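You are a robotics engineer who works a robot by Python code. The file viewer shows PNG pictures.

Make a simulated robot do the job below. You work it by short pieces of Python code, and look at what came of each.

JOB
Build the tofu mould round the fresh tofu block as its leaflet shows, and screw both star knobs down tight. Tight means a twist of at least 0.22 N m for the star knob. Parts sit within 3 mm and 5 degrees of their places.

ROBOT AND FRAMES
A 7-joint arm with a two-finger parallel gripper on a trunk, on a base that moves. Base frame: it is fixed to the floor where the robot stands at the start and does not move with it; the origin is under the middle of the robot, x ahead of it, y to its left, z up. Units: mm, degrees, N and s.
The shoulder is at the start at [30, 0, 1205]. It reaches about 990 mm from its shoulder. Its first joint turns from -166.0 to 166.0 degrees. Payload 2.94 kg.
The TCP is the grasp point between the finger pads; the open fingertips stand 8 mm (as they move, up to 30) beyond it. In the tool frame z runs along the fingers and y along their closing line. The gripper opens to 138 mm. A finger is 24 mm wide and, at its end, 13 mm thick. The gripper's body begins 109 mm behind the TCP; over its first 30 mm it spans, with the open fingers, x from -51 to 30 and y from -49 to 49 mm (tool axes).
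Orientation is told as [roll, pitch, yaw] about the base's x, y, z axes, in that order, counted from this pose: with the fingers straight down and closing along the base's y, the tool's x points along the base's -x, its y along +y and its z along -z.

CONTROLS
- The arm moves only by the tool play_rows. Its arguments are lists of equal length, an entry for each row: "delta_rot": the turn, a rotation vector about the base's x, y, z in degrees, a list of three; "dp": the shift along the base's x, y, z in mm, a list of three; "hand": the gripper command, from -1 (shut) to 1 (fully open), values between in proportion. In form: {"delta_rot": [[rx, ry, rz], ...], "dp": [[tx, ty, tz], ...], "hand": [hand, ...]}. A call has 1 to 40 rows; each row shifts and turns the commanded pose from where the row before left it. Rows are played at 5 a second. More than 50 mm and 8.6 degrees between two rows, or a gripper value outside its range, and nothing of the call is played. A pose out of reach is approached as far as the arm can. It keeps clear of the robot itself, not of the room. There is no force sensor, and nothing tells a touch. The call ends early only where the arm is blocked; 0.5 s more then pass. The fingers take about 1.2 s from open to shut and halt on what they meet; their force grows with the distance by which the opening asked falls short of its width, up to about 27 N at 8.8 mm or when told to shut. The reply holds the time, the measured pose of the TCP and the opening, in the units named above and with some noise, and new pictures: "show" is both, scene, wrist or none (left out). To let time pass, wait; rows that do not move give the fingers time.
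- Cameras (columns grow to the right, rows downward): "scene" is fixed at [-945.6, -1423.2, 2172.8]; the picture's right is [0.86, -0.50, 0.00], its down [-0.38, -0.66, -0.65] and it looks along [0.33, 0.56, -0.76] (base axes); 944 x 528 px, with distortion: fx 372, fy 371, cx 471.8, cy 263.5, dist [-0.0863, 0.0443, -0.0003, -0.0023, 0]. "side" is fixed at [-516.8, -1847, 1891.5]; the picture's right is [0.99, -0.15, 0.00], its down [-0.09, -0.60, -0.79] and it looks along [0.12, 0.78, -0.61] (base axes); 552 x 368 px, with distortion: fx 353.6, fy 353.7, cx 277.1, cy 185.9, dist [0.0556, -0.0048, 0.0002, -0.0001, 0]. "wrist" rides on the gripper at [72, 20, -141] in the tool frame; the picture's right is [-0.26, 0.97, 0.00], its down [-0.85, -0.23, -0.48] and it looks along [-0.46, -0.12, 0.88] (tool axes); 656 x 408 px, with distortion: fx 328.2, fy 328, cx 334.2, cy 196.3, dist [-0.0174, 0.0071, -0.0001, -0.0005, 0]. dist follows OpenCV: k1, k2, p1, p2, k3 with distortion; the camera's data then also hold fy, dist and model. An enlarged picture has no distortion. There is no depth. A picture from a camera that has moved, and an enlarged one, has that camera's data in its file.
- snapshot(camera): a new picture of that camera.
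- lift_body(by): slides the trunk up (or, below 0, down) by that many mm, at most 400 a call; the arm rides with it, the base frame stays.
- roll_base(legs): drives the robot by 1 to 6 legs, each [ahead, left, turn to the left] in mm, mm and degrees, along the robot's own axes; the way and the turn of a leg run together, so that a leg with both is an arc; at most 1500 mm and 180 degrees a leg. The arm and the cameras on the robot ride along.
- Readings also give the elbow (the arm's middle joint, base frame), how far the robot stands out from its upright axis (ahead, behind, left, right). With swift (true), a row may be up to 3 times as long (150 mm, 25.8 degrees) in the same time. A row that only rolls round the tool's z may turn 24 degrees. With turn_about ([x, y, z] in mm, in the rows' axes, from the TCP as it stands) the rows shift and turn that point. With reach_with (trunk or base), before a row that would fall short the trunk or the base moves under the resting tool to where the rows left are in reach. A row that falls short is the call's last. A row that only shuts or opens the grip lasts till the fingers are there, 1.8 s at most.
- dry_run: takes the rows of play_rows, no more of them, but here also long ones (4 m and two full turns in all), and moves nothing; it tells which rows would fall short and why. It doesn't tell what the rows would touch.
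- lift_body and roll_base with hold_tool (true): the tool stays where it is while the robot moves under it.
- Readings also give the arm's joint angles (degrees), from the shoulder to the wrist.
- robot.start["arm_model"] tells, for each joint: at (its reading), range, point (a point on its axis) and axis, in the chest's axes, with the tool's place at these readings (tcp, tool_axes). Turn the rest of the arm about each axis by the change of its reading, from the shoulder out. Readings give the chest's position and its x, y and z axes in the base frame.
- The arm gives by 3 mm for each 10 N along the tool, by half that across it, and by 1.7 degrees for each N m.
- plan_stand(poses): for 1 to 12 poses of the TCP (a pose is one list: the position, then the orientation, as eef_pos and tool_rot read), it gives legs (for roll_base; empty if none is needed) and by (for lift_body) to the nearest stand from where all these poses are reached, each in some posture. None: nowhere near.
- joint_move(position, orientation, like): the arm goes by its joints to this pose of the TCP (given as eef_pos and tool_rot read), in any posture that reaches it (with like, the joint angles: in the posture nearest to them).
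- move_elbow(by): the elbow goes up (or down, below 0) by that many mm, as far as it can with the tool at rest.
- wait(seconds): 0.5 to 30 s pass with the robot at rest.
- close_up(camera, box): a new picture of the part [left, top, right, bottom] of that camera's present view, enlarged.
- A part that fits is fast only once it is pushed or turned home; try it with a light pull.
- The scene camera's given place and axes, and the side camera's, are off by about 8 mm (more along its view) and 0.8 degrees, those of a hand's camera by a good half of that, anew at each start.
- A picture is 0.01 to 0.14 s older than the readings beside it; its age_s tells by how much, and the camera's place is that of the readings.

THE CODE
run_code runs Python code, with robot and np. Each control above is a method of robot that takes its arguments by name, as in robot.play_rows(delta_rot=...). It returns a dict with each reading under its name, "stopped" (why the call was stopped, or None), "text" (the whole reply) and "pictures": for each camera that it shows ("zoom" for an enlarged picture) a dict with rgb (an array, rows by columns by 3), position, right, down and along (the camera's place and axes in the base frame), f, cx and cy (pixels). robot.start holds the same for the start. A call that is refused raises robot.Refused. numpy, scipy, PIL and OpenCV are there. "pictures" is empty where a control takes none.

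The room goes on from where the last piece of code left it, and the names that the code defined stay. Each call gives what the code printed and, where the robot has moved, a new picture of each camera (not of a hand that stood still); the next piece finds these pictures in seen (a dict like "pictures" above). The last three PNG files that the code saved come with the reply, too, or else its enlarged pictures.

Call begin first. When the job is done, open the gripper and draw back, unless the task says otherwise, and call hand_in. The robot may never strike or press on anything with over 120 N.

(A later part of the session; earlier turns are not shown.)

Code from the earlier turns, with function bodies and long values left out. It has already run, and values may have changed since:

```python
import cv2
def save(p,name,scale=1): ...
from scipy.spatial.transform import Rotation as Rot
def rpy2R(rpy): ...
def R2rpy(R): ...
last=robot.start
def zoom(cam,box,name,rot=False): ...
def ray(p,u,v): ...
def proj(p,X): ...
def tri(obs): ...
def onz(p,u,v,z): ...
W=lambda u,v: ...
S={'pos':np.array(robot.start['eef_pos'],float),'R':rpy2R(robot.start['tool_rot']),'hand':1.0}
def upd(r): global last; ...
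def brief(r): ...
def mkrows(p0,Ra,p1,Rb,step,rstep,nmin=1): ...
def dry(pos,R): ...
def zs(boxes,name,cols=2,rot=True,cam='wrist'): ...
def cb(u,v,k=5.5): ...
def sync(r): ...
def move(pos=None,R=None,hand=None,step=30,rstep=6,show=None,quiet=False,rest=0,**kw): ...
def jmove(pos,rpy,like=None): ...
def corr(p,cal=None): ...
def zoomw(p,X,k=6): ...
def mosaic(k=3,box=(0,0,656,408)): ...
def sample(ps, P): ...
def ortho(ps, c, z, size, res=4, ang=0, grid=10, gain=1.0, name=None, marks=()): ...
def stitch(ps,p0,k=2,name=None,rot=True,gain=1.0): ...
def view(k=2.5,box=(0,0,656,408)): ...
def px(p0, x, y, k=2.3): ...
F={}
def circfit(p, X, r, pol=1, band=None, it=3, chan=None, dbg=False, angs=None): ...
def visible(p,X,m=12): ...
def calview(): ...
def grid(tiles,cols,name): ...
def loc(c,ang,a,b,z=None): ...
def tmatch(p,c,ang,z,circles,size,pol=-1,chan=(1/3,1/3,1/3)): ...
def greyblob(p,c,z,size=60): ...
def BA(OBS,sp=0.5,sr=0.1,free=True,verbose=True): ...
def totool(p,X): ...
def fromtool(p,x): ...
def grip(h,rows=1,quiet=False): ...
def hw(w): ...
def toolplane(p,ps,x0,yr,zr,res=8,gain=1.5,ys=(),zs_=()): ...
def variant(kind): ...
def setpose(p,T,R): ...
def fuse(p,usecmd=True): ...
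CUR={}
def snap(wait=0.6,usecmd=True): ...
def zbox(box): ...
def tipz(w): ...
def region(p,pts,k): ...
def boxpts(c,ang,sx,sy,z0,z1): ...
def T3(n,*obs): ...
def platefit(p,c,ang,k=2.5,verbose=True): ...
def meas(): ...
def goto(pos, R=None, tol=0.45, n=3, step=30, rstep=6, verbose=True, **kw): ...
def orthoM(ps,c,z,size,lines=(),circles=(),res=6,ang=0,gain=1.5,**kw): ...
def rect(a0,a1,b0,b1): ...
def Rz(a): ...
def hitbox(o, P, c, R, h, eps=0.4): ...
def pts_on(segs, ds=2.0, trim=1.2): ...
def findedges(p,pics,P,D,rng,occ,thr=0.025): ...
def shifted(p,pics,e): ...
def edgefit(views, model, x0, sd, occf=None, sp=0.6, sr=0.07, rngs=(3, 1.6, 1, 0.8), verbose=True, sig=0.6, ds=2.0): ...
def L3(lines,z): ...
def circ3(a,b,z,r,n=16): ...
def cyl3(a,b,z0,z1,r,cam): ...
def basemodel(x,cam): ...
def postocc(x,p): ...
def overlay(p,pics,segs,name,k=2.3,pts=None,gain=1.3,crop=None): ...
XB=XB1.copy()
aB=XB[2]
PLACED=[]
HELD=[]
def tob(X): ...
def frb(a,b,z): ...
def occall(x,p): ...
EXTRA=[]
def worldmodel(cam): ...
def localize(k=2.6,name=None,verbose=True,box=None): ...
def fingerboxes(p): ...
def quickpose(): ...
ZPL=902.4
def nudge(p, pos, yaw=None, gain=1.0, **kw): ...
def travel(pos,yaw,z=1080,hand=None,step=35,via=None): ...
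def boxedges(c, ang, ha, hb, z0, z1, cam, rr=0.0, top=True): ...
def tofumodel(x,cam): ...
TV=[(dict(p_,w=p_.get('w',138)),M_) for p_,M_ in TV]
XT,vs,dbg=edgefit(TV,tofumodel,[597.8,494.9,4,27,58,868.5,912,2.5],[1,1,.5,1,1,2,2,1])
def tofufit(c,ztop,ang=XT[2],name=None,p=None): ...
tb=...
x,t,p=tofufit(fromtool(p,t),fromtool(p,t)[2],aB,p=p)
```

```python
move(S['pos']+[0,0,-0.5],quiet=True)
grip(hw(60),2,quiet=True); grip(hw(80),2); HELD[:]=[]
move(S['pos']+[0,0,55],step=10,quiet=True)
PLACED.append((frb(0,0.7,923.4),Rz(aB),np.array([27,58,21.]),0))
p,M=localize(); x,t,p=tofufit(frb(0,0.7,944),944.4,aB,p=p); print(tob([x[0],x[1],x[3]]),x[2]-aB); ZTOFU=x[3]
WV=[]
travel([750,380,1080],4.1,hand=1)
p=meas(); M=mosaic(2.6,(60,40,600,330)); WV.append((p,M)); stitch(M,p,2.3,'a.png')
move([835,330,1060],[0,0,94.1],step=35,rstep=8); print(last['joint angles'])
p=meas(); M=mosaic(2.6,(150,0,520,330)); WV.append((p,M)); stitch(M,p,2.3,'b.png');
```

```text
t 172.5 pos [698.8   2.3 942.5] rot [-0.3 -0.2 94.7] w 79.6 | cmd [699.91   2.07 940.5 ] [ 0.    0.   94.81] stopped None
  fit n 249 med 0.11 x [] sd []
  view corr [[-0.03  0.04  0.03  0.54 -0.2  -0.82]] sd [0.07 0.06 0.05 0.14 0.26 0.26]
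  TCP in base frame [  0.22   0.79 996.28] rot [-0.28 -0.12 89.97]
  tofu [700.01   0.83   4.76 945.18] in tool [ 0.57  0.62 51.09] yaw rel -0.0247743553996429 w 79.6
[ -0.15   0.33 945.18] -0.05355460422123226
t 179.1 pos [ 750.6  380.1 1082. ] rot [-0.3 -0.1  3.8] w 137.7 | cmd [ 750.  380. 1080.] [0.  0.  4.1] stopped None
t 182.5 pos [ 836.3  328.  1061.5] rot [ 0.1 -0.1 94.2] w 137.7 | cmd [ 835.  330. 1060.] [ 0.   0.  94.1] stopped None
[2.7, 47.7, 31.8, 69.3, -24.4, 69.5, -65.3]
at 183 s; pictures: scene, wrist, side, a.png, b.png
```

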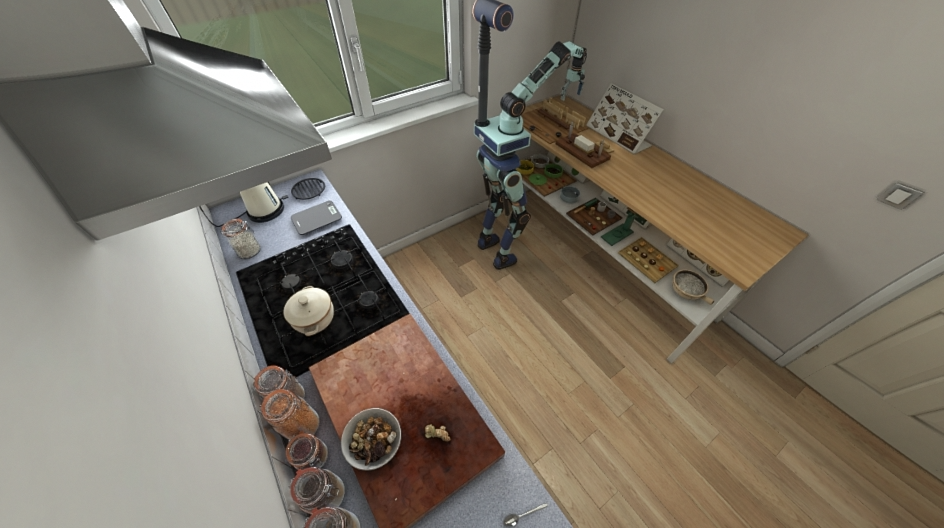

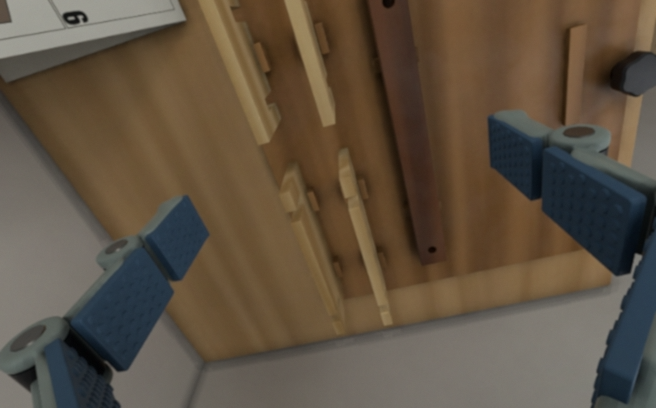

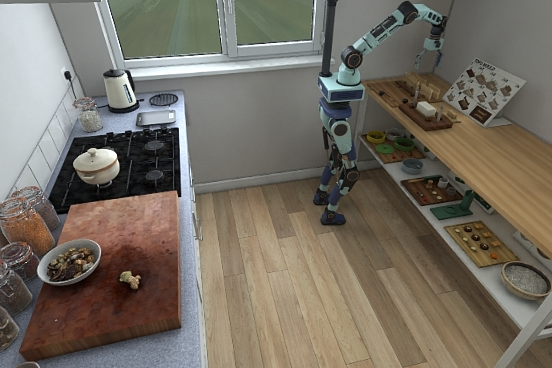

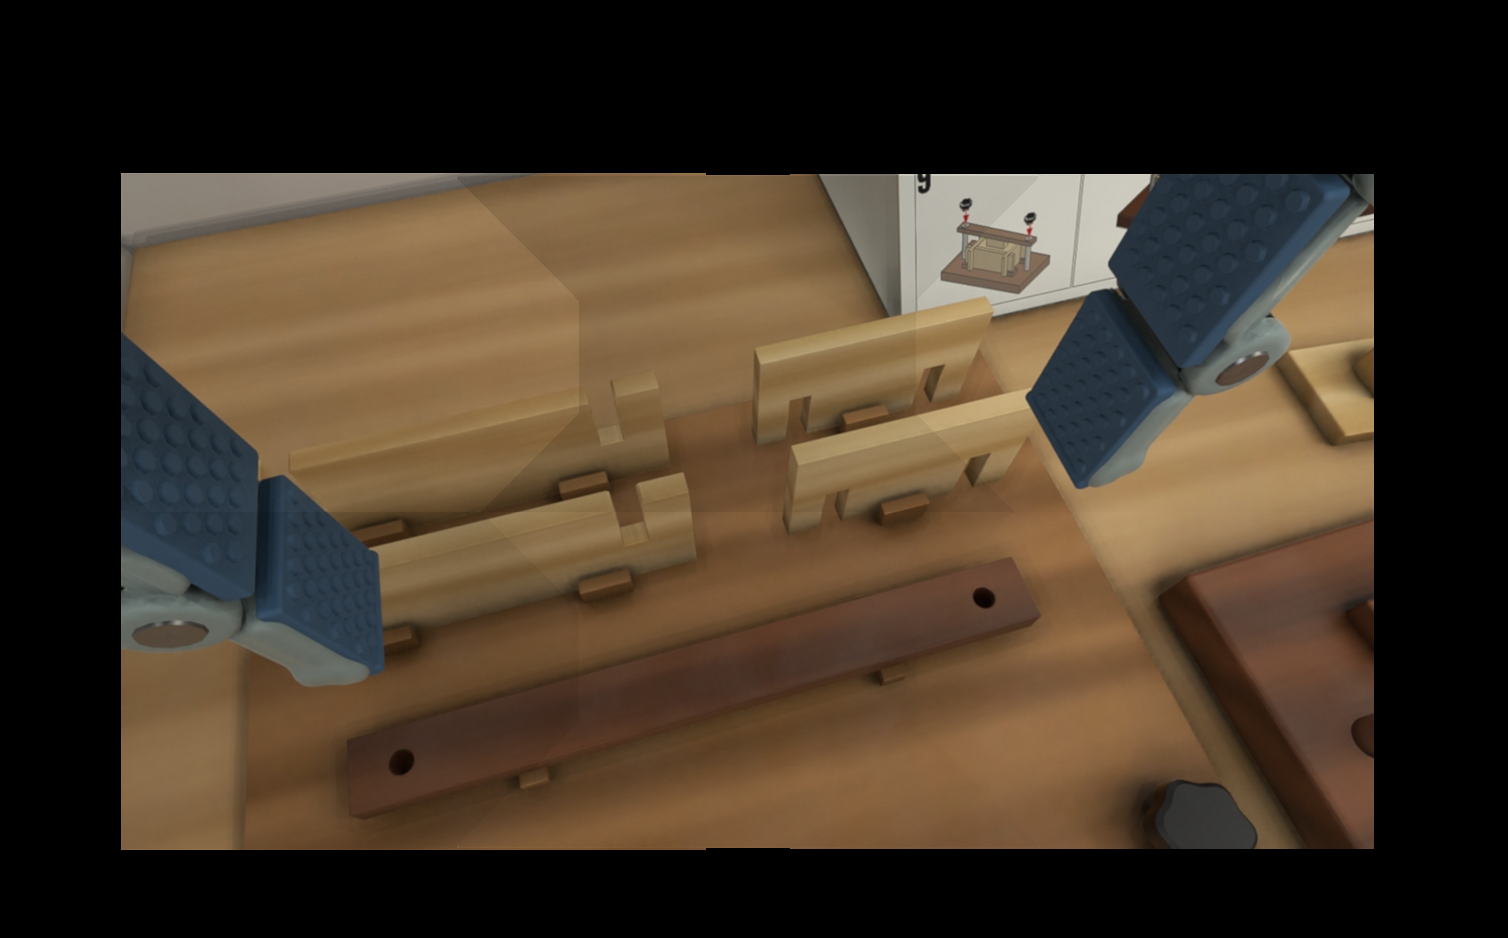

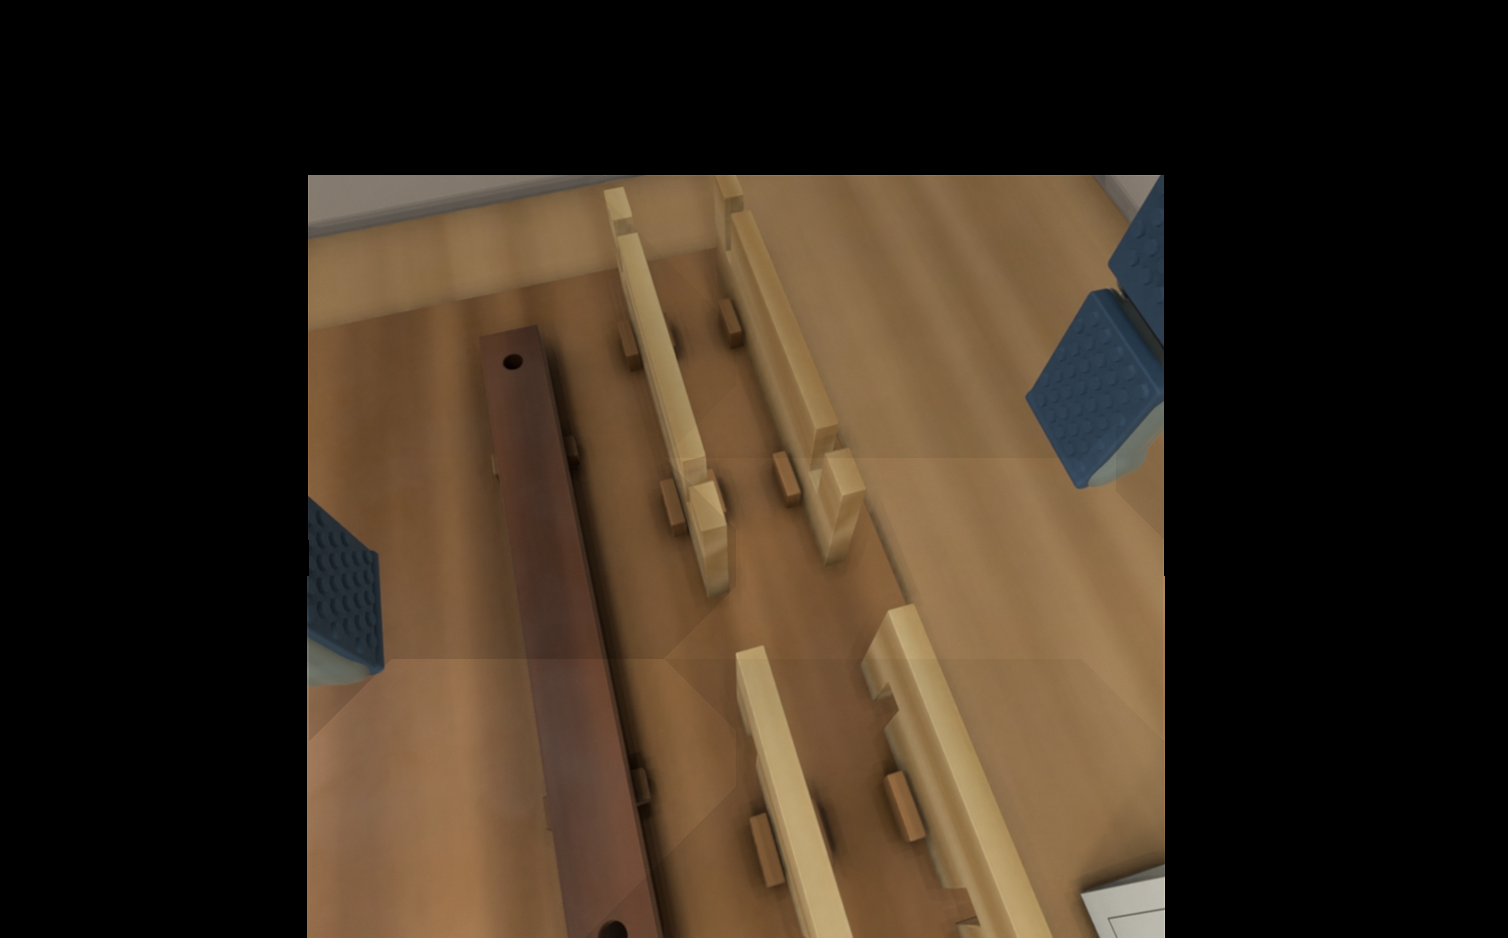

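```python
A,B=[b[0] for b in WV]
T3('l1Ro',(A,688,488),(B,702,529));T3('l1Ri',(A,640,500),(B,691,487));T3('l1Rm',(A,612,506),(B,683,462))
T3('l2Ro',(A,659,387),(B,841,495))
T3('s1L',(A,796,464),(B,737,654));T3('s2L',(A,760,363),(B,888,611));T3('s2Lb',(A,759,444),(B,863,663))
def wallgeom(t,hl,h,sb,sw,sd,up):
    # local: x thickness, y length, z from 0 (bottom) to h. slots at +-sb, width sw, depth sd, open upward if up
    if up: pr=[(-hl,0),(hl,0),(hl,h),(sb+sw/2,h),(sb+sw/2,h-sd),(sb-sw/2,h-sd),(sb-sw/2,h),(-sb+sw/2,h),(-sb+sw/2,h-sd),(-sb-sw/2,h-sd),(-sb-sw/2,h),(-hl,h)]
    else: pr=[(-hl,h),(hl,h),(hl,0),(sb+sw/2,0),(sb+sw/2,sd),(sb-sw/2,sd),(sb-sw/2,0),(-sb+sw/2,0),(-sb+sw/2,sd),(-sb-sw/2,sd),(-sb-sw/2,0),(-hl,0)]
    sg=[]
    for i,(y,z) in enumerate(pr):
        y2,z2=pr[(i+1)%len(pr)]
        for s in(-1,1): sg.append([[s*t/2,y,z],[s*t/2,y2,z2]])
        sg.append([[-t/2,y,z],[t/2,y,z]])
    zs=(0,h-sd) if up else (sd,h)
    bx=[((0,0,(zs[0]+zs[1])/2),(t/2,hl,(zs[1]-zs[0])/2)),((0,0,h/2),(t/2,sb-sw/2,h/2))]+[((0,s*(hl+sb+sw/2)/2,h/2),(t/2,(hl-sb-sw/2)/2,h/2)) for s in(-1,1)]
    return np.array(sg,float),bx
def poseR(yaw,rx=0,ry=0): return Rz(yaw)@Rot.from_rotvec([rx,ry,0],degrees=True).as_matrix()
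def wallw(g,c,R):
    sg,bx=g; c=np.array(c,float)
    return sg@R.T+c,[(c+R@np.array(b[0]),R,np.array(b[1])-0.15,0) for b in bx]
for n,(p_,X) in dict(l1=(TV[0],F['l1Ro']),s1=(TV[0],F['s1L'])).items():
    res=4; bb=np.arange(-130,210,1/res) if n=='s1' else np.arange(-20,210,1/res); bb=bb[::-1]; zz=np.arange(955,860,-1/res); Zg,Bg=np.meshgrid(zz,bb,indexing='ij')
    P=np.stack([X[0]-Bg*np.sin(np.radians(4.1)),X[1]+Bg*np.cos(np.radians(4.1)),Zg],-1); im=np.clip(sample(p_[1],P)*1.2,0,255).astype(np.uint8)
    for b in range(int(bb[-1])//10*10+10,int(bb[0]),10): x_=int((bb[0]-b)*res); cv2.line(im,(x_,0),(x_,8),(0,0,255)); cv2.putText(im,str(b),(x_-10,20),0,0.35,(0,0,255))
    for z in range(870,950,10): y_=int((955-z)*res); cv2.line(im,(0,y_),(8,y_),(0,0,255)); cv2.putText(im,str(z),(10,y_+4),0,0.35,(0,0,255))
    if n=='l1': ia=im
grid([ia,im],1,'a.png')
```

```text
l1Ro [834.06 382.21 940.29] [0.27 0.27]
l1Ri [833.54 402.1  937.88] [0.14 0.14]
l1Rm [832.54 413.49 938.6 ] [0.37 0.37]
l2Ro [888.12 385.92 939.06] [0.45 0.45]
s1L [837.67 335.07 936.86] [0.14 0.14]
s2L [892.29 338.64 938.32] [0.15 0.15]
s2Lb [892.49 338.2  870.1 ] [1.43 1.43]
at 183 s; pictures: a.png
```

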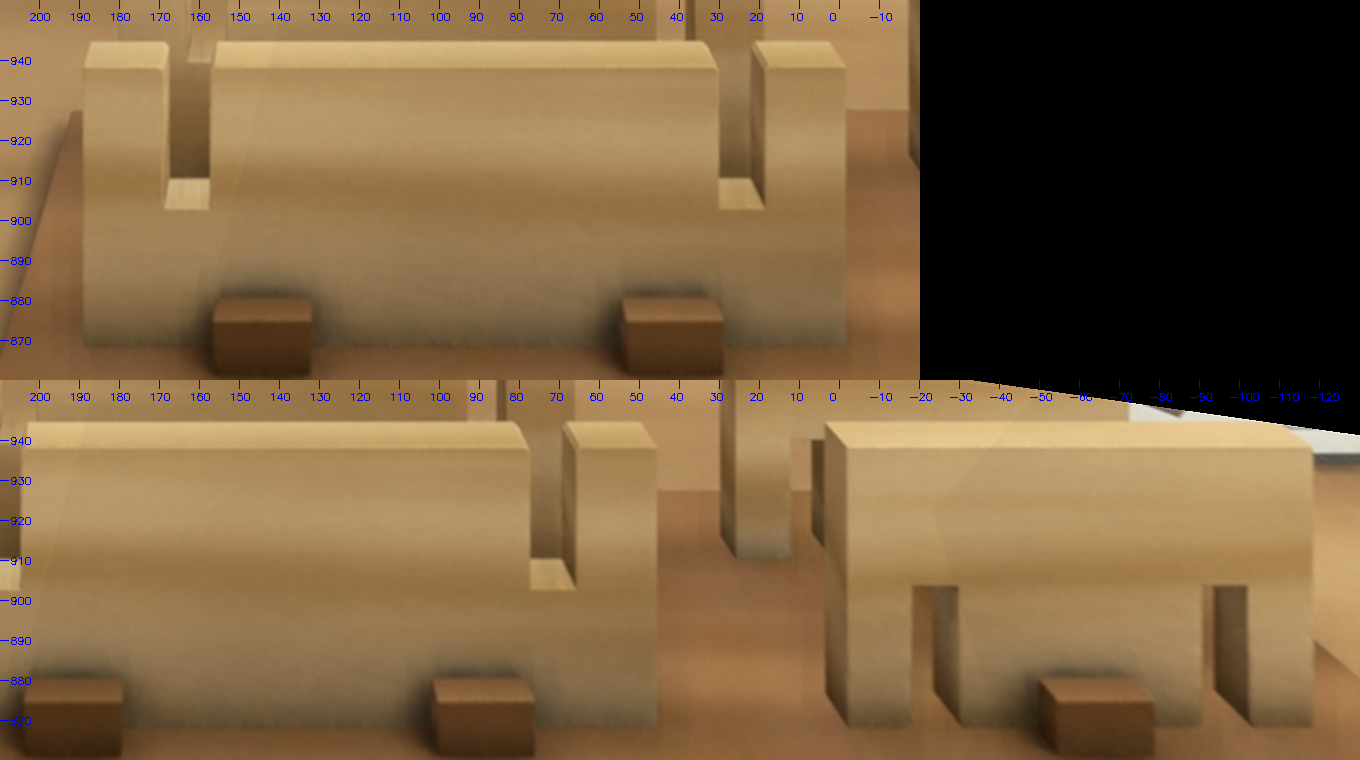

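```python
def allwalls(x):
    t,h,hl,sb,sw,sd,hs,ss,z0=x[:9]; gl=wallgeom(t,hl,h,sb,sw,sd,True); gs=wallgeom(t,hs,h,ss,sw,sd,False); SG=[];BX=[]
    for i,g in enumerate((gl,gl,gs,gs)):
        c=x[9+3*i:12+3*i]; sg,bx=wallw(g,[c[0],c[1],z0],Rz(c[2])); SG.append(sg);BX+=bx
    return np.concatenate(SG),BX
x0=[10,70,95.2,69.3,11.4,35.5,58,36.3,868.5]
for X,b in((F['l1Ro'],93.7),(F['l2Ro'],93.7),(F['s1L'],-59),(F['s2L'],-58.5)): x0+=list(loc(X,4.1,5,b)[:2])+[4.1]
XW,vs,dbg=edgefit([TV[0],TV[1]]+WV,lambda x,cam:allwalls(x)[0],x0,[.3,1,1,1,.5,1,1,1,1.5]+[2,2,.3]*4,lambda x,p:allwalls(x)[1],sp=0.5,ds=3)
overlay(*vs[2],np.zeros((0,2,3)),'a.png',k=2.3,pts=dbg[2],crop=[200,130,520,300])
```

```text
fit n 2098 med 0.10 x [  9.94  69.53  95.08  69.12  11.44  35.27  58.01  36.04 869.23 831.69 476.7    4.03 886.61 480.68   4.05 845.85 276.9    4.07 900.82 280.8    4.03] sd [0.06 0.17 0.17 0.13 0.08 0.15 0.12 0.09 0.57 0.37 0.31 0.06 0.44 0.33 0.07 0.39 0.33 0.09 0.46 0.33 0.1 ]
  view corr [[ 0.08 -0.02  0.03  0.21  0.35 -0.08]
 [ 0.01  0.01  0.02 -0.3   0.48  0.08]
 [-0.   -0.02  0.02  0.41 -0.53  0.03]
 [-0.05  0.03 -0.   -0.17 -0.43 -0.1 ]] sd [0.04 0.06 0.05 0.39 0.35 0.35]
at 183 s; pictures: a.png
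```

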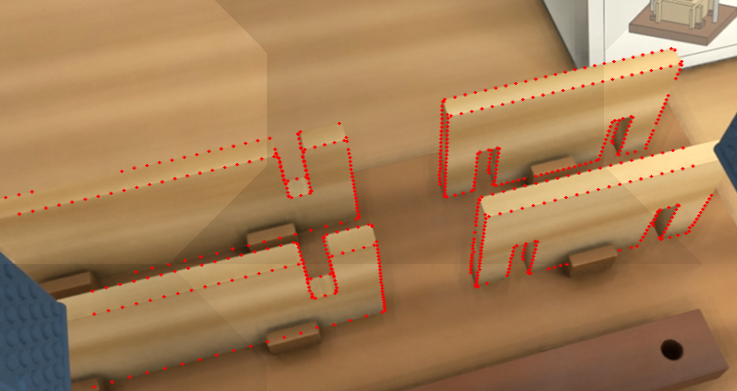

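```python
GL=wallgeom(10,95.05,69.8,69.1,11.4,35.3,True); GS=wallgeom(10,58,69.8,36.05,11.4,35.3,False)
WP={n:(np.array([XW[9+3*i],XW[10+3*i],869.2]),XW[11+3*i]) for i,n in enumerate(['l1','l2','s1','s2'])}
move([780,330,1080],hand=hw(30),quiet=True)
r=upd(robot.roll_base(legs=[[15,120,0]])); print(r['robot x, y, heading'],r['stopped'],r['eef_pos'],r['tool_rot']); sync(r)
def partfit(p,M,g,c,R,sd=(2,2,2,.5,.5,.5),name=None,occ=(),rngs=(3,1.6,1,0.8)):
    def pose(x): return np.array(c)+R@x[:3],R@Rot.from_rotvec(x[3:],degrees=True).as_matrix()
    def piv(x):
        c2,R2=pose(x); h=np.array([0,0,g[0][:,:,2].max()]); return c2+R@h-R2@h,R2   # turn about the top
    x,vs,dbg=edgefit([(p,M)],lambda x,cam:wallw(g,*piv(x))[0],np.zeros(6),sd,lambda x,p_:wallw(g,*piv(x))[1]+list(occ),sp=0.001,sr=0.001,verbose=False,rngs=rngs,sig=0.4)
    c2,R2=piv(x)
    if name: overlay(p,M,np.zeros((0,2,3)),name,k=2.3,pts=dbg[0])
    print('  part fit',x,'n',len(dbg[0]))
    return c2,R2
def partview(p,g,c,R,k=2.6): return region(p,wallw(g,c,R)[0].reshape(-1,3),k)
def hover(n,g,yaw):
    c,a=WP[n]; travel([c[0],c[1],985],yaw,z=1040,hand=hw(30)); p=meas(); M=partview(p,g,c,Rz(a))
    c2,R2=partfit(p,M,g,c,Rz(a),sd=(2,2,1.5,.05,.05,.3),name='a.png'); print(totool(p,c2),R2rpy(p['Rt']),last['joint angles']); return p,c2,R2
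p,c2,R2=hover('l1',GL,94.05)
```

```text
[229.0, 289.5, -0.2] None [795.7, 445.6, 1081.9] [-0.3, -0.3, 94.0]
t 188.1 pos [831.5 478.1 983.5] rot [-0.2  0.1 94. ] w 29.6 | cmd [831.69 476.7  985.  ] [ 0.    0.   94.05] stopped None
  part fit [-0.36  0.26 -0.91  0.   -0.01  0.06] n 169
[  2.5    0.44 116.24] [-0.23  0.12 93.99] [-1.1, 51.2, 29.3, 75.9, -26.5, 59.4, -59.4]
at 189 s; pictures: scene, wrist, side, a.png
```

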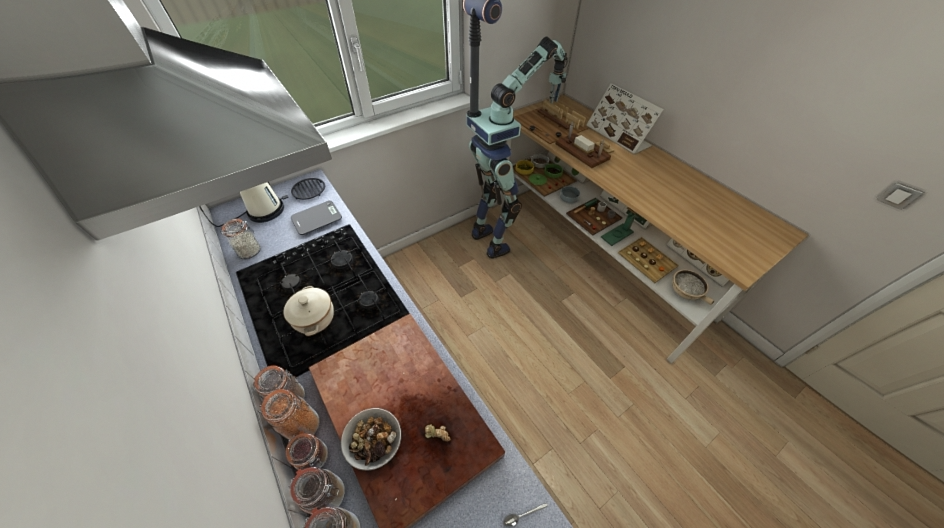

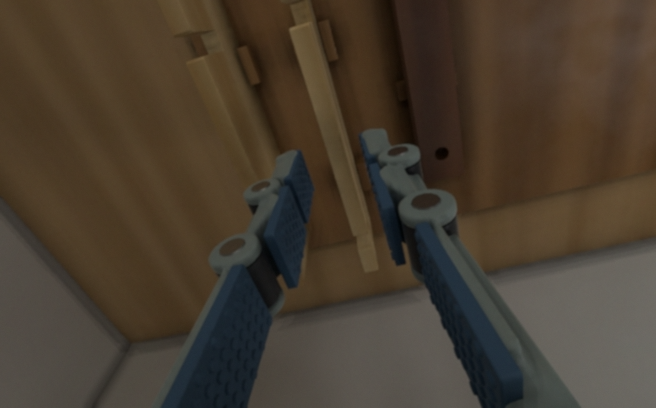

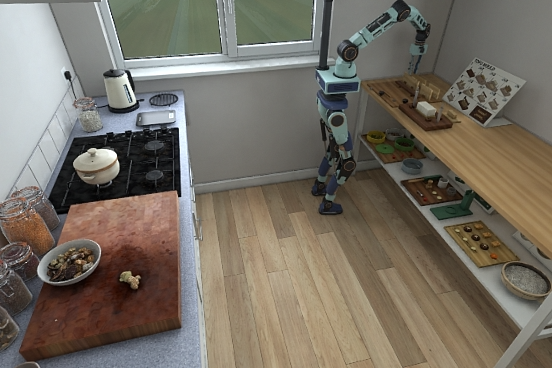

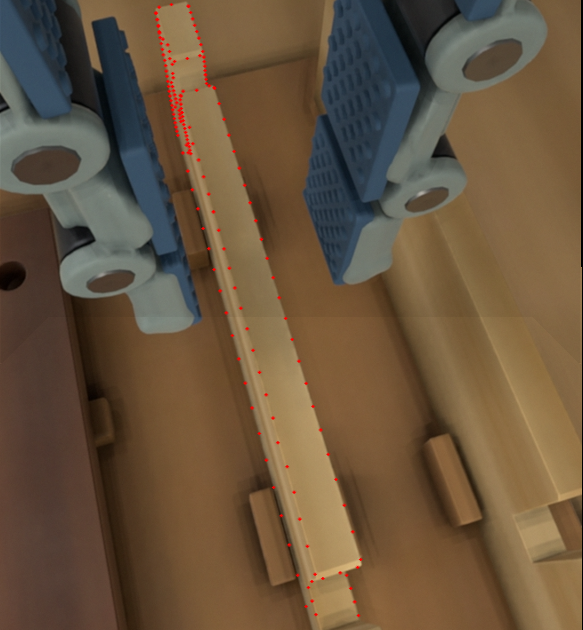

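```python
HP={}
def pick(p,c2,R2,g,dz=85.0,name='a.png',xoff=0.0):
    tgt=c2+[0,0,dz]-p['Rt']@[xoff,0,0]
    nudge(p,tgt,step=8)
    p=meas(); M=partview(p,g,c2,R2,2.3); c2,R2=partfit(p,M,g,c2,R2,sd=(2,2,1.5,.05,.05,.3)); t=totool(p,c2+[0,0,60]); print('before grip',t)
    if abs(t[1])>0.6: move(S['pos']+p['Rt']@[0,t[1]*0.8,0],quiet=True)
    grip(hw(16),2,quiet=True); grip(-1,3)
    p=meas(); M=partview(p,g,c2,R2,2.3); c2,R2=partfit(p,M,g,c2,R2,sd=(2,2,1.5,.3,.1,.3)); HP['t']=totool(p,c2); HP['R']=p['Rt'].T@R2; HP['g']=g
    print('gripped',HP['t'])
    move(S['pos']+[0,0,16],step=4,quiet=True); move(S['pos']+[0,0,30],step=10,quiet=True)
    return held(name=name)
def held(p=None,M=None,name=None,sd=(1.5,0.3,1.5,.1,.5,.2)):
    g=HP['g']; p=p or meas(); c=fromtool(p,HP['t']); R=p['Rt']@HP['R']
    if M is None: M=partview(p,g,c,R,2.3)
    c,R=partfit(p,M,g,c,R,sd=(0.5,1.5,1.5,.7,.15,.2),name=name,rngs=(2,1.2,0.8)); HP['t']=totool(p,c); HP['R']=p['Rt'].T@R
    print('held',HP['t'],'rpy in world',Rot.from_matrix(R).as_euler('xyz',degrees=True),'w',last['grip_width'])
    HELD[:]=[(HP['t']+HP['R']@np.array(b[0]),HP['R'],np.array(b[1])+0.5) for b in g[1]]
    return p
p=pick(p,c2,R2,GL)
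```

```text
part fit [ 0.05 -0.17  0.85  0.   -0.01  0.04] n 182
before grip [-0.64 -0.2  24.41]
t 192.5 pos [831.  475.6 953.4] rot [-0.2  0.1 94. ] w 9.8 | cmd [831.33 476.93 953.29] [ 0.    0.   94.05] stopped None
  part fit [-0.06 -0.07 -0.87  0.16 -0.07  0.01] n 61
gripped [-0.88 -0.01 85.28]
  part fit [ 0.06 -0.13 -0.42  0.28  0.   -0.08] n 61
held [-1.1  -0.06 85.7 ] rpy in world [ 0.44 -0.1   4.05] w 9.8
at 196 s; pictures: scene, wrist, side, a.png
```

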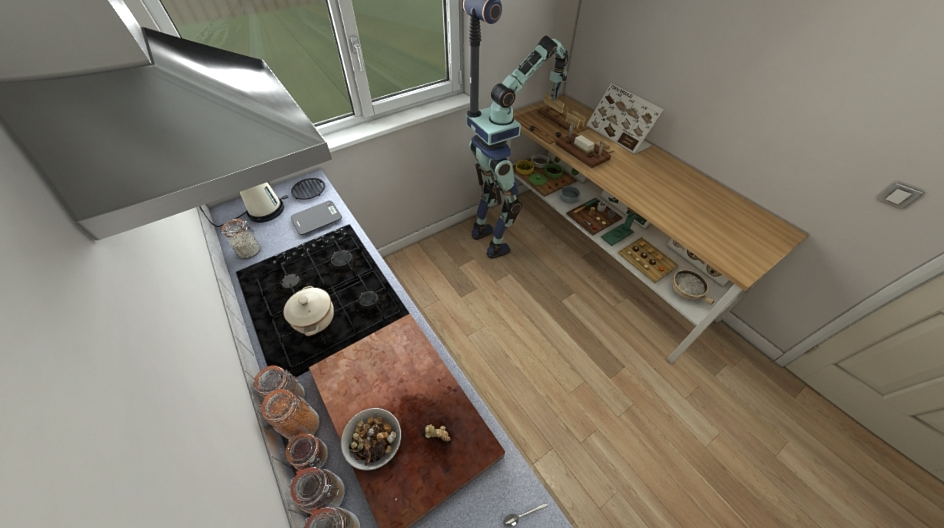

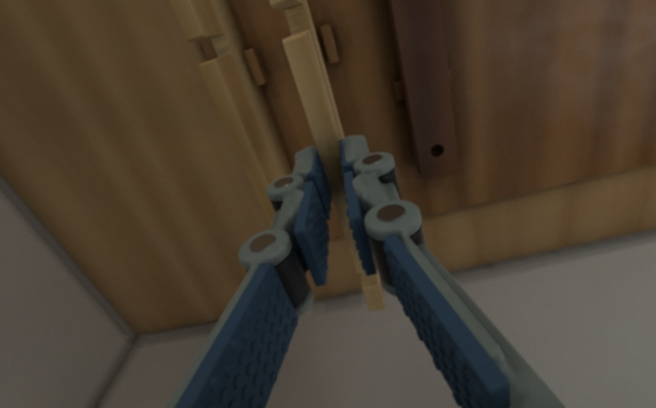

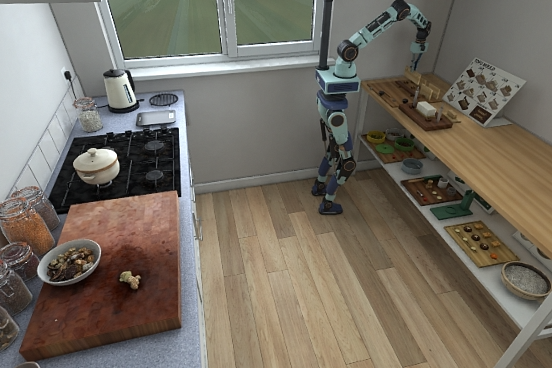

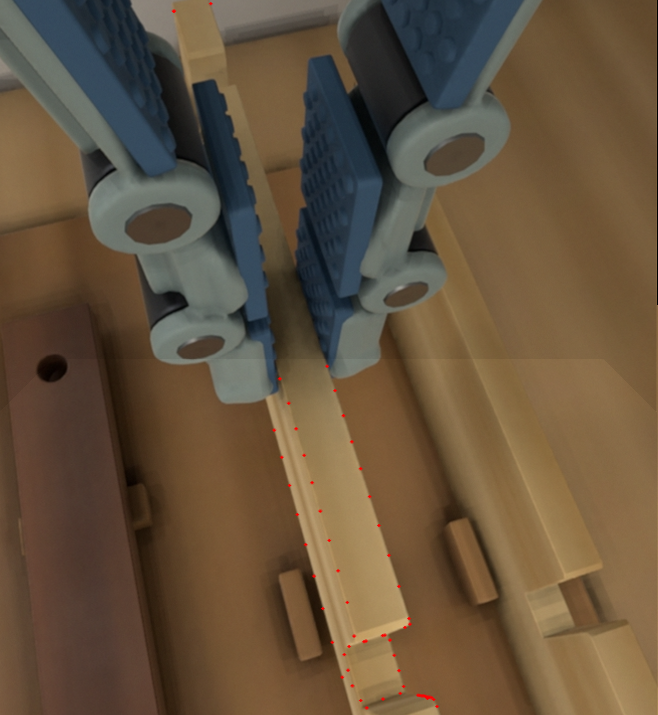

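```python
import inspect
OPT={'wood':False}
_fb=fingerboxes
def fingerboxes(p): return [] if OPT['wood'] else _fb(p)
_fe=findedges
def findedges(p,pics,P,D,rng,occ,thr=0.025):
    good,pl,Q=_fe(p,pics,P,D,rng,occ,thr)
    if OPT['wood'] and good.any():
        v=P-p['position']; n=np.cross(v,D); n/=np.maximum(np.linalg.norm(n,axis=1),1e-9)[:,None]
        I=sample(pics,Q[:,None]+np.linspace(-1.2,1.2,7)[None,:,None]*n[:,None])
        bad=((I[...,0]<I[...,1]*1.03)|(I[...,0]<I[...,2]*1.08)).any(1); good=good&~bad
    return good,pl,Q
_pf=partfit
def partfit(*a,**k):
    OPT['wood']=True
    try: return _pf(*a,**k)
    finally: OPT['wood']=False
p=held(name='a.png'); p=held()
```

```text
part fit [-0.11 -0.01  0.65  0.19 -0.04  0.02] n 106
held [-1.32  0.   85.04] rpy in world [ 0.64 -0.14  4.07] w 9.8
  part fit [-0.03 -0.01  0.1  -0.   -0.02 -0.01] n 108
held [-1.31  0.   84.94] rpy in world [ 0.64 -0.16  4.06] w 9.8
at 197 s; pictures: scene, wrist, side, a.png
```

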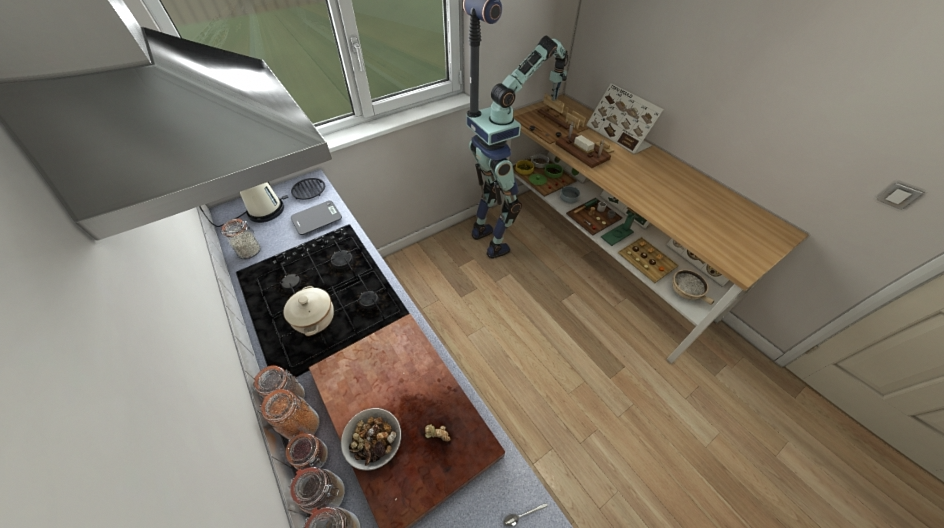

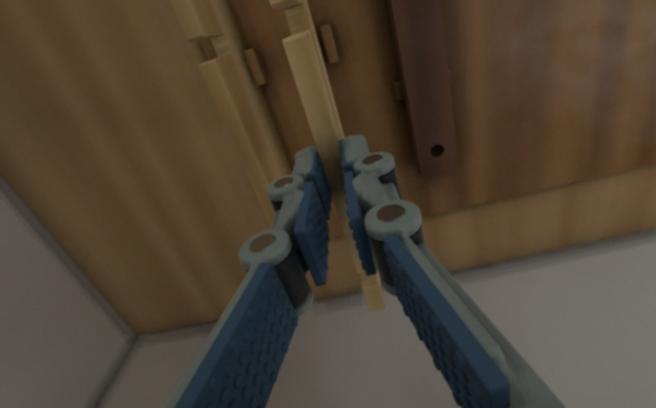

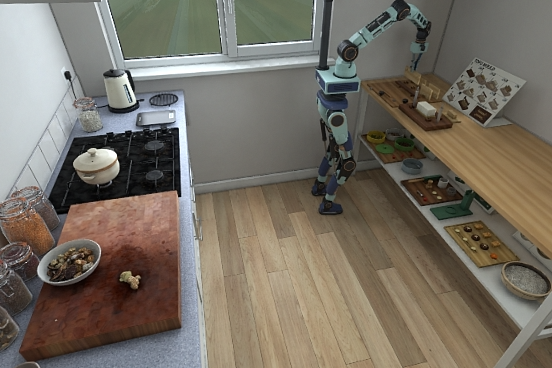

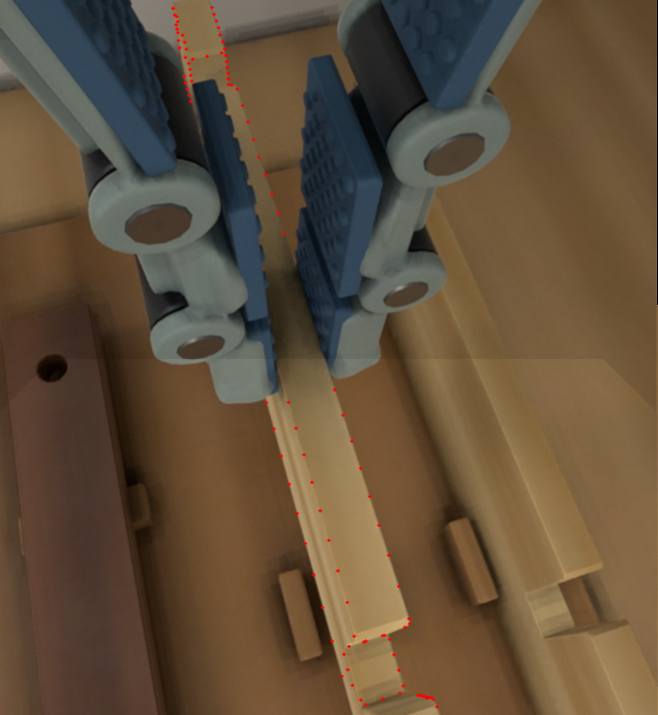

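```python
HP['t']=np.array([-0.9,0,84.7]); HP['R']=rpy2R([-0.1,0,90]).T
def partpose(p):
    c=fromtool(p,HP['t']); R=Rz(aB).T@p['Rt']@HP['R']; e=Rot.from_matrix(R).as_euler('xyz',degrees=True); return tob(c),e
def align(tgt,yaw,tol=0.3,n=4,ytol=0.15,first=None,lean=0.6):
    # bring the held part's origin to tgt (base frame a,b,z), heading yaw
    gains=[1,0.9,0.8,0.8,0.8,0.8]
    for i in range(n+1):
        p=first if (first is not None and i==0) else localize(verbose=False)[0]
        c,e=partpose(p); d=np.array(tgt,float)-c; dy=(yaw-e[2]+180)%360-180; print('  part',c,e,'err',d,round(dy,2))
        if (np.abs(d[:2])<tol).all() and abs(dy)<ytol and abs(d[2])<1.2 or i==n: break
        d[:2]*=gains[i]; d[:2]=np.where(np.abs(d[:2])<0.1,0,d[:2])
        nudge(p,p['tcp']+Rz(aB)@d,yaw=R2rpy(p['Rt'])[2]+dy if abs(dy)>0.1 else None,step=8)
    return p
travel(frb(36.25,-0.9,1045),aB+90,z=1112)
p=align([36.25,0,915],0,n=1)
p=align([36.25,0,908],0,first=p)
overlay(p,CUR['M'],worldmodel(p['position']),'a.png',k=2)
```

```text
t 202.8 pos [ 735.6    1.6 1043.4] rot [ 0.   0.2 95. ] w 9.8 | cmd [ 736.39    2.65 1045.  ] [ 0.    0.   94.81] stopped None
  TCP in base frame [  36.23   -1.8  1043.65] rot [-0.1   0.29 90.11]
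  part [ 36.37  -1.32 958.95] [-0.29  0.    0.11] err [ -0.12   1.32 -43.95] -0.11
  TCP in base frame [ 36.35  -0.58 999.93] rot [-0.15  0.32 90.12]
  part [ 36.58  -0.15 915.23] [-0.32 -0.05  0.12] err [-0.33  0.15 -0.23] -0.12
  part [ 36.58  -0.15 915.23] [-0.32 -0.05  0.12] err [-0.33  0.15 -7.23] -0.12
  TCP in base frame [ 35.71  -0.32 992.8 ] rot [-0.1   0.3  89.58]
  part [ 35.85   0.14 908.1 ] [-0.3   0.   -0.42] err [ 0.4  -0.14 -0.1 ] 0.42
  TCP in base frame [ 36.48  -1.17 992.79] rot [-0.13  0.3  90.05]
  part [ 36.66  -0.71 908.09] [-0.3  -0.03  0.05] err [-0.41  0.71 -0.09] -0.05
  TCP in base frame [ 36.5   -1.14 992.81] rot [-0.13  0.3  90.05]
  part [ 36.69  -0.68 908.11] [-0.3  -0.03  0.05] err [-0.44  0.68 -0.11] -0.05
  TCP in base frame [ 36.31   0.44 992.33] rot [-0.11  0.3  90.08]
  part [ 36.47   0.9  907.63] [-0.3  -0.01  0.08] err [-0.22 -0.9   0.37] -0.08
at 210 s; pictures: scene, wrist, side, a.png
```

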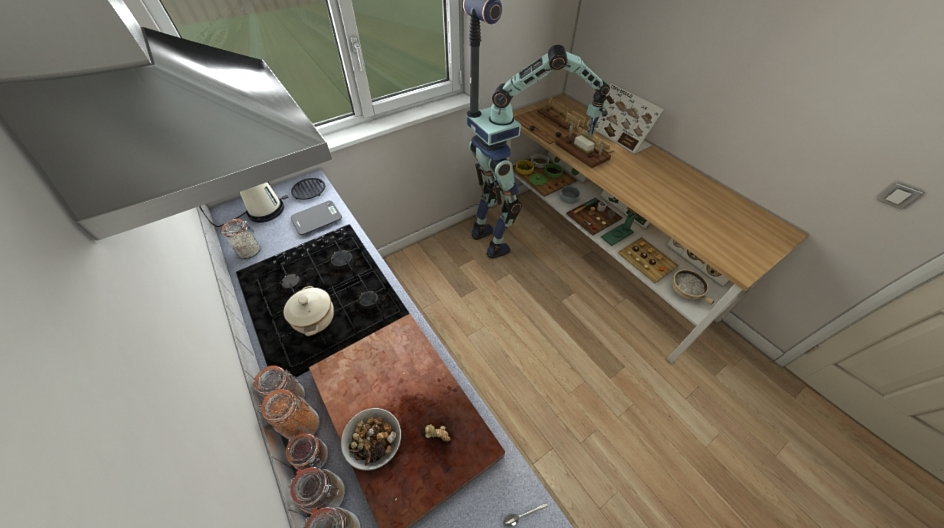

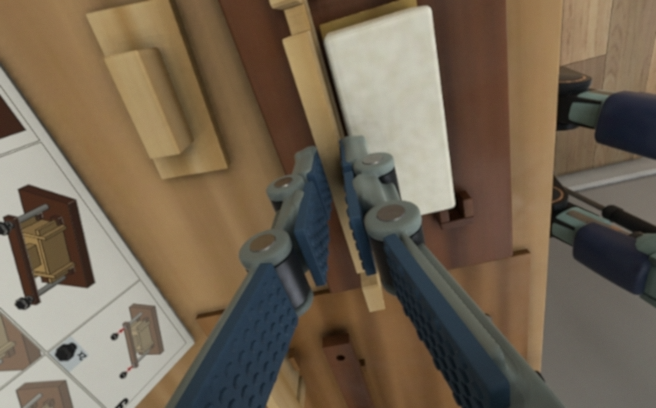

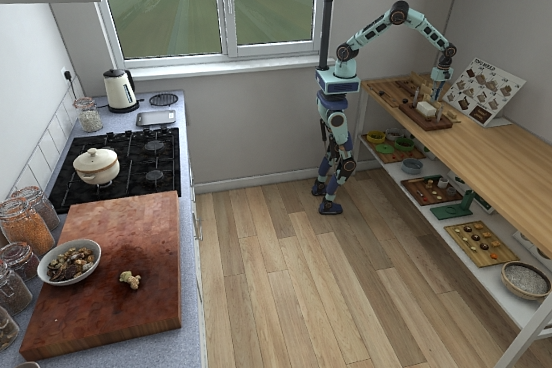

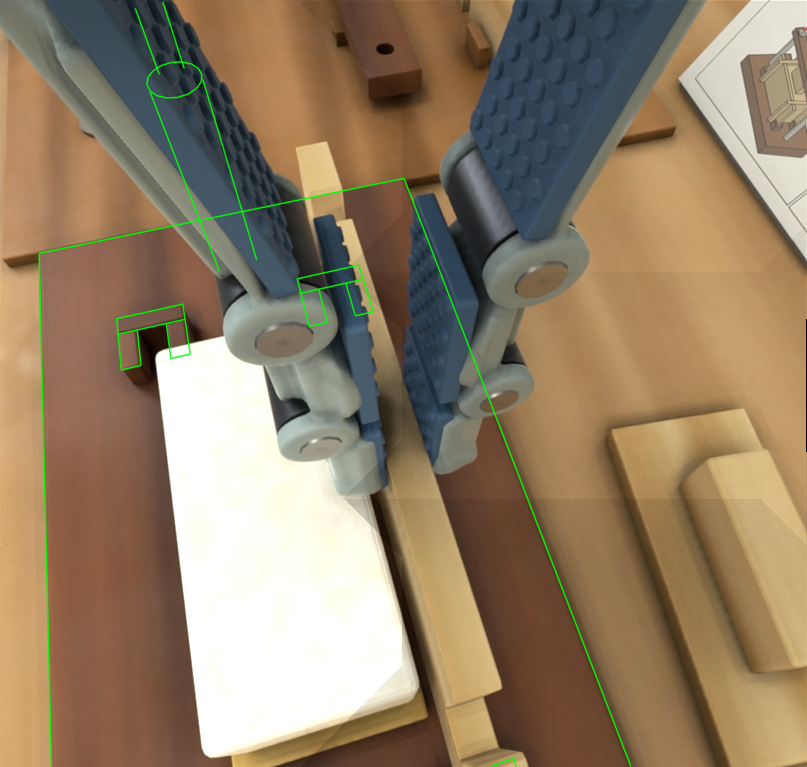

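```python
EXTRA[:]=[np.array(L3(rect(-29,29,-62,62),ZPL))@Rz(aB-0.12).T+frb(-0.1,-0.9,0)]
TOFU=dict(on=True)
def worldmodel(cam):
    sg=[basemodel(XB,cam)]+EXTRA
    if TOFU['on']: sg.append(boxedges(frb(-0.1,0.5,0),aB-0.04,27.1,58.1,902.6,944.7,cam,3.0))
    return np.concatenate(sg)
PLACED[:]=[(frb(-0.1,-0.9,897.2),Rz(aB),np.array([28.7,61.7,4.8]),0),(frb(-0.1,0.5,923.4),Rz(aB),np.array([25.8,56.8,20.]),0)]
def wiggle(d,dyaw=0,wig=(3,3,2),wyaw=0.0,step=2.0):
    # shift the command by d (base frame), coming in from one fixed side
    T=S['pos']+Rz(aB)@np.array(d,float); R=Rot.from_rotvec(-S['R'][:,2]*dyaw,degrees=True).as_matrix()@S['R']
    w=Rz(aB)@np.array(wig,float)
    move(T+w,Rot.from_rotvec(-R[:,2]*wyaw,degrees=True).as_matrix()@R,quiet=True,rest=1); move(T+[0,0,w[2]],R,step=step,rstep=0.5,quiet=True,rest=1); move(T,quiet=True)
def align(tgt,yaw,tol=(0.3,0.35),n=5,ytol=0.17,first=None,wig=(3,3,2),wyaw=0.8,pose=None):
    pose=pose or partpose
    for i in range(n+1):
        p=first if (first is not None and i==0) else localize(verbose=False)[0]
        c,e=pose(p); d=np.array(tgt,float)-c; dy=0 if yaw is None else (yaw-e[2]+180)%360-180; print('  part',c,e,'err',d,round(dy,2))
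        if (np.abs(d[:2])<tol).all() and abs(dy)<ytol and abs(d[2])<1.2 or i==n: break
        g=1 if i<2 else 0.7
        wiggle(d*[g,g,1],dy*g,wig,wyaw)
    return p
p=align([36.25,0,908],0)
```

```text
TCP in base frame [ 35.95   0.58 992.08] rot [-0.14  0.31 90.06]
  part [ 36.16   1.03 907.38] [-0.31 -0.04  0.06] err [ 0.09 -1.03  0.62] -0.06
  TCP in base frame [ 35.92  -1.2  992.65] rot [-0.12  0.21 89.88]
  part [ 36.1   -0.61 907.95] [-0.21 -0.02 -0.12] err [0.15 0.61 0.05] 0.12
  TCP in base frame [ 35.83   0.16 993.09] rot [-0.16  0.2  90.41]
  part [ 36.06   0.76 908.38] [-0.2  -0.06  0.41] err [ 0.19 -0.76 -0.38] -0.41
  TCP in base frame [ 36.23  -0.78 992.44] rot [-0.11  0.23 89.86]
  part [ 36.39  -0.22 907.73] [-0.23 -0.01 -0.14] err [-0.14  0.22  0.27] 0.14
at 218 s; pictures: scene, wrist, side, 684_zoom.png, 685_zoom.png, 686_zoom.png
```

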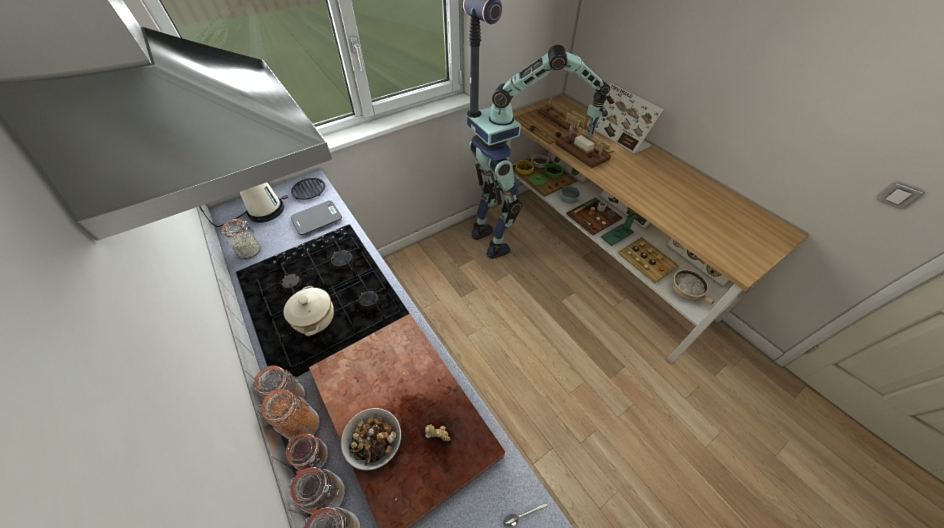

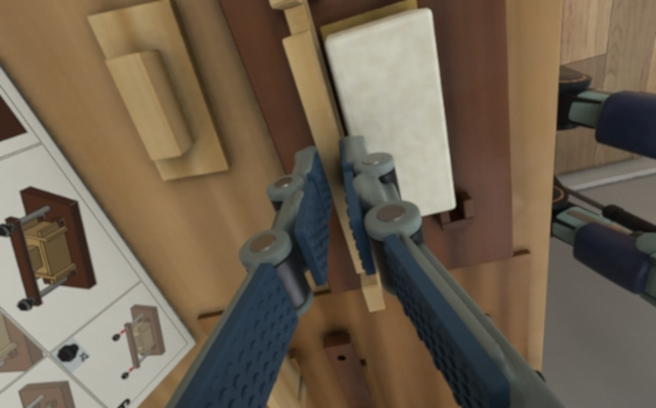

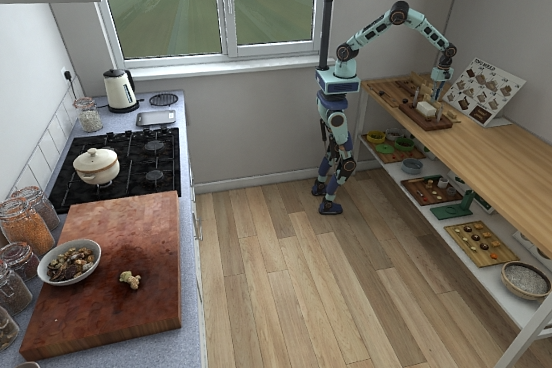

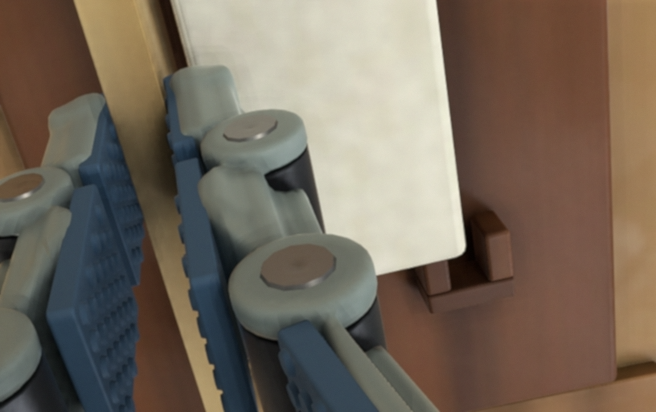

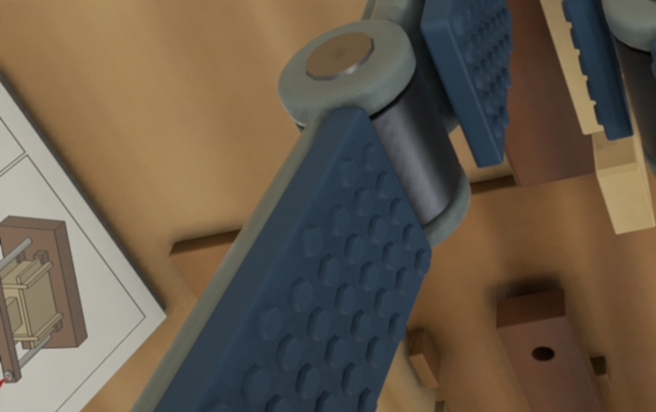

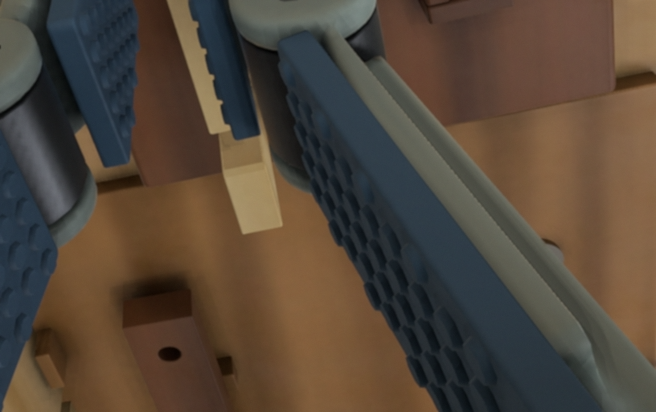

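```python
def inhand(p,M):
    g=HP['g']; c=fromtool(p,HP['t']); R=p['Rt']@HP['R']
    c,R=partfit(p,M,g,c,R,sd=(0.5,1.5,1.5,1.5,.15,.3),rngs=(2.5,1.2,0.8)); return c,R
def check():
    p,M=localize(verbose=False); c,e=partpose(p); print('  part',c,e); inhand(p,M); return p,c
def thumb(name='a.png',k=1.3):
    stitch(CUR['M'],CUR['p'],k,name)
p,c=check()
move(S['pos']+[0,0,-6],step=1.5,quiet=True); p,c=check()
if abs(c[2]-901.8)<0.7:
    move(S['pos']+[0,0,892.3-c[2]],step=1.5,quiet=True); p,c=check()
thumb()
```

```text
TCP in base frame [ 36.25  -0.81 992.47] rot [-0.11  0.23 89.86]
  part [ 36.42  -0.25 907.77] [-0.23 -0.01 -0.14]
  part fit [-0.06 -0.37  0.01  0.6  -0.06 -0.02] n 118
  TCP in base frame [ 36.09  -0.95 986.49] rot [-0.09  0.21 89.93]
  part [ 36.23  -0.36 901.79] [-0.21  0.01 -0.07]
  part fit [-0.08 -0.34  0.12  0.59 -0.05 -0.02] n 120
  TCP in base frame [ 36.18  -0.43 976.49] rot [-0.08  0.22 89.95]
  part [ 36.31   0.15 891.79] [-0.22  0.02 -0.05]
  part fit [-0.12 -0.37  0.35  0.68 -0.04  0.02] n 119
at 223 s; pictures: scene, wrist, side, a.png
```

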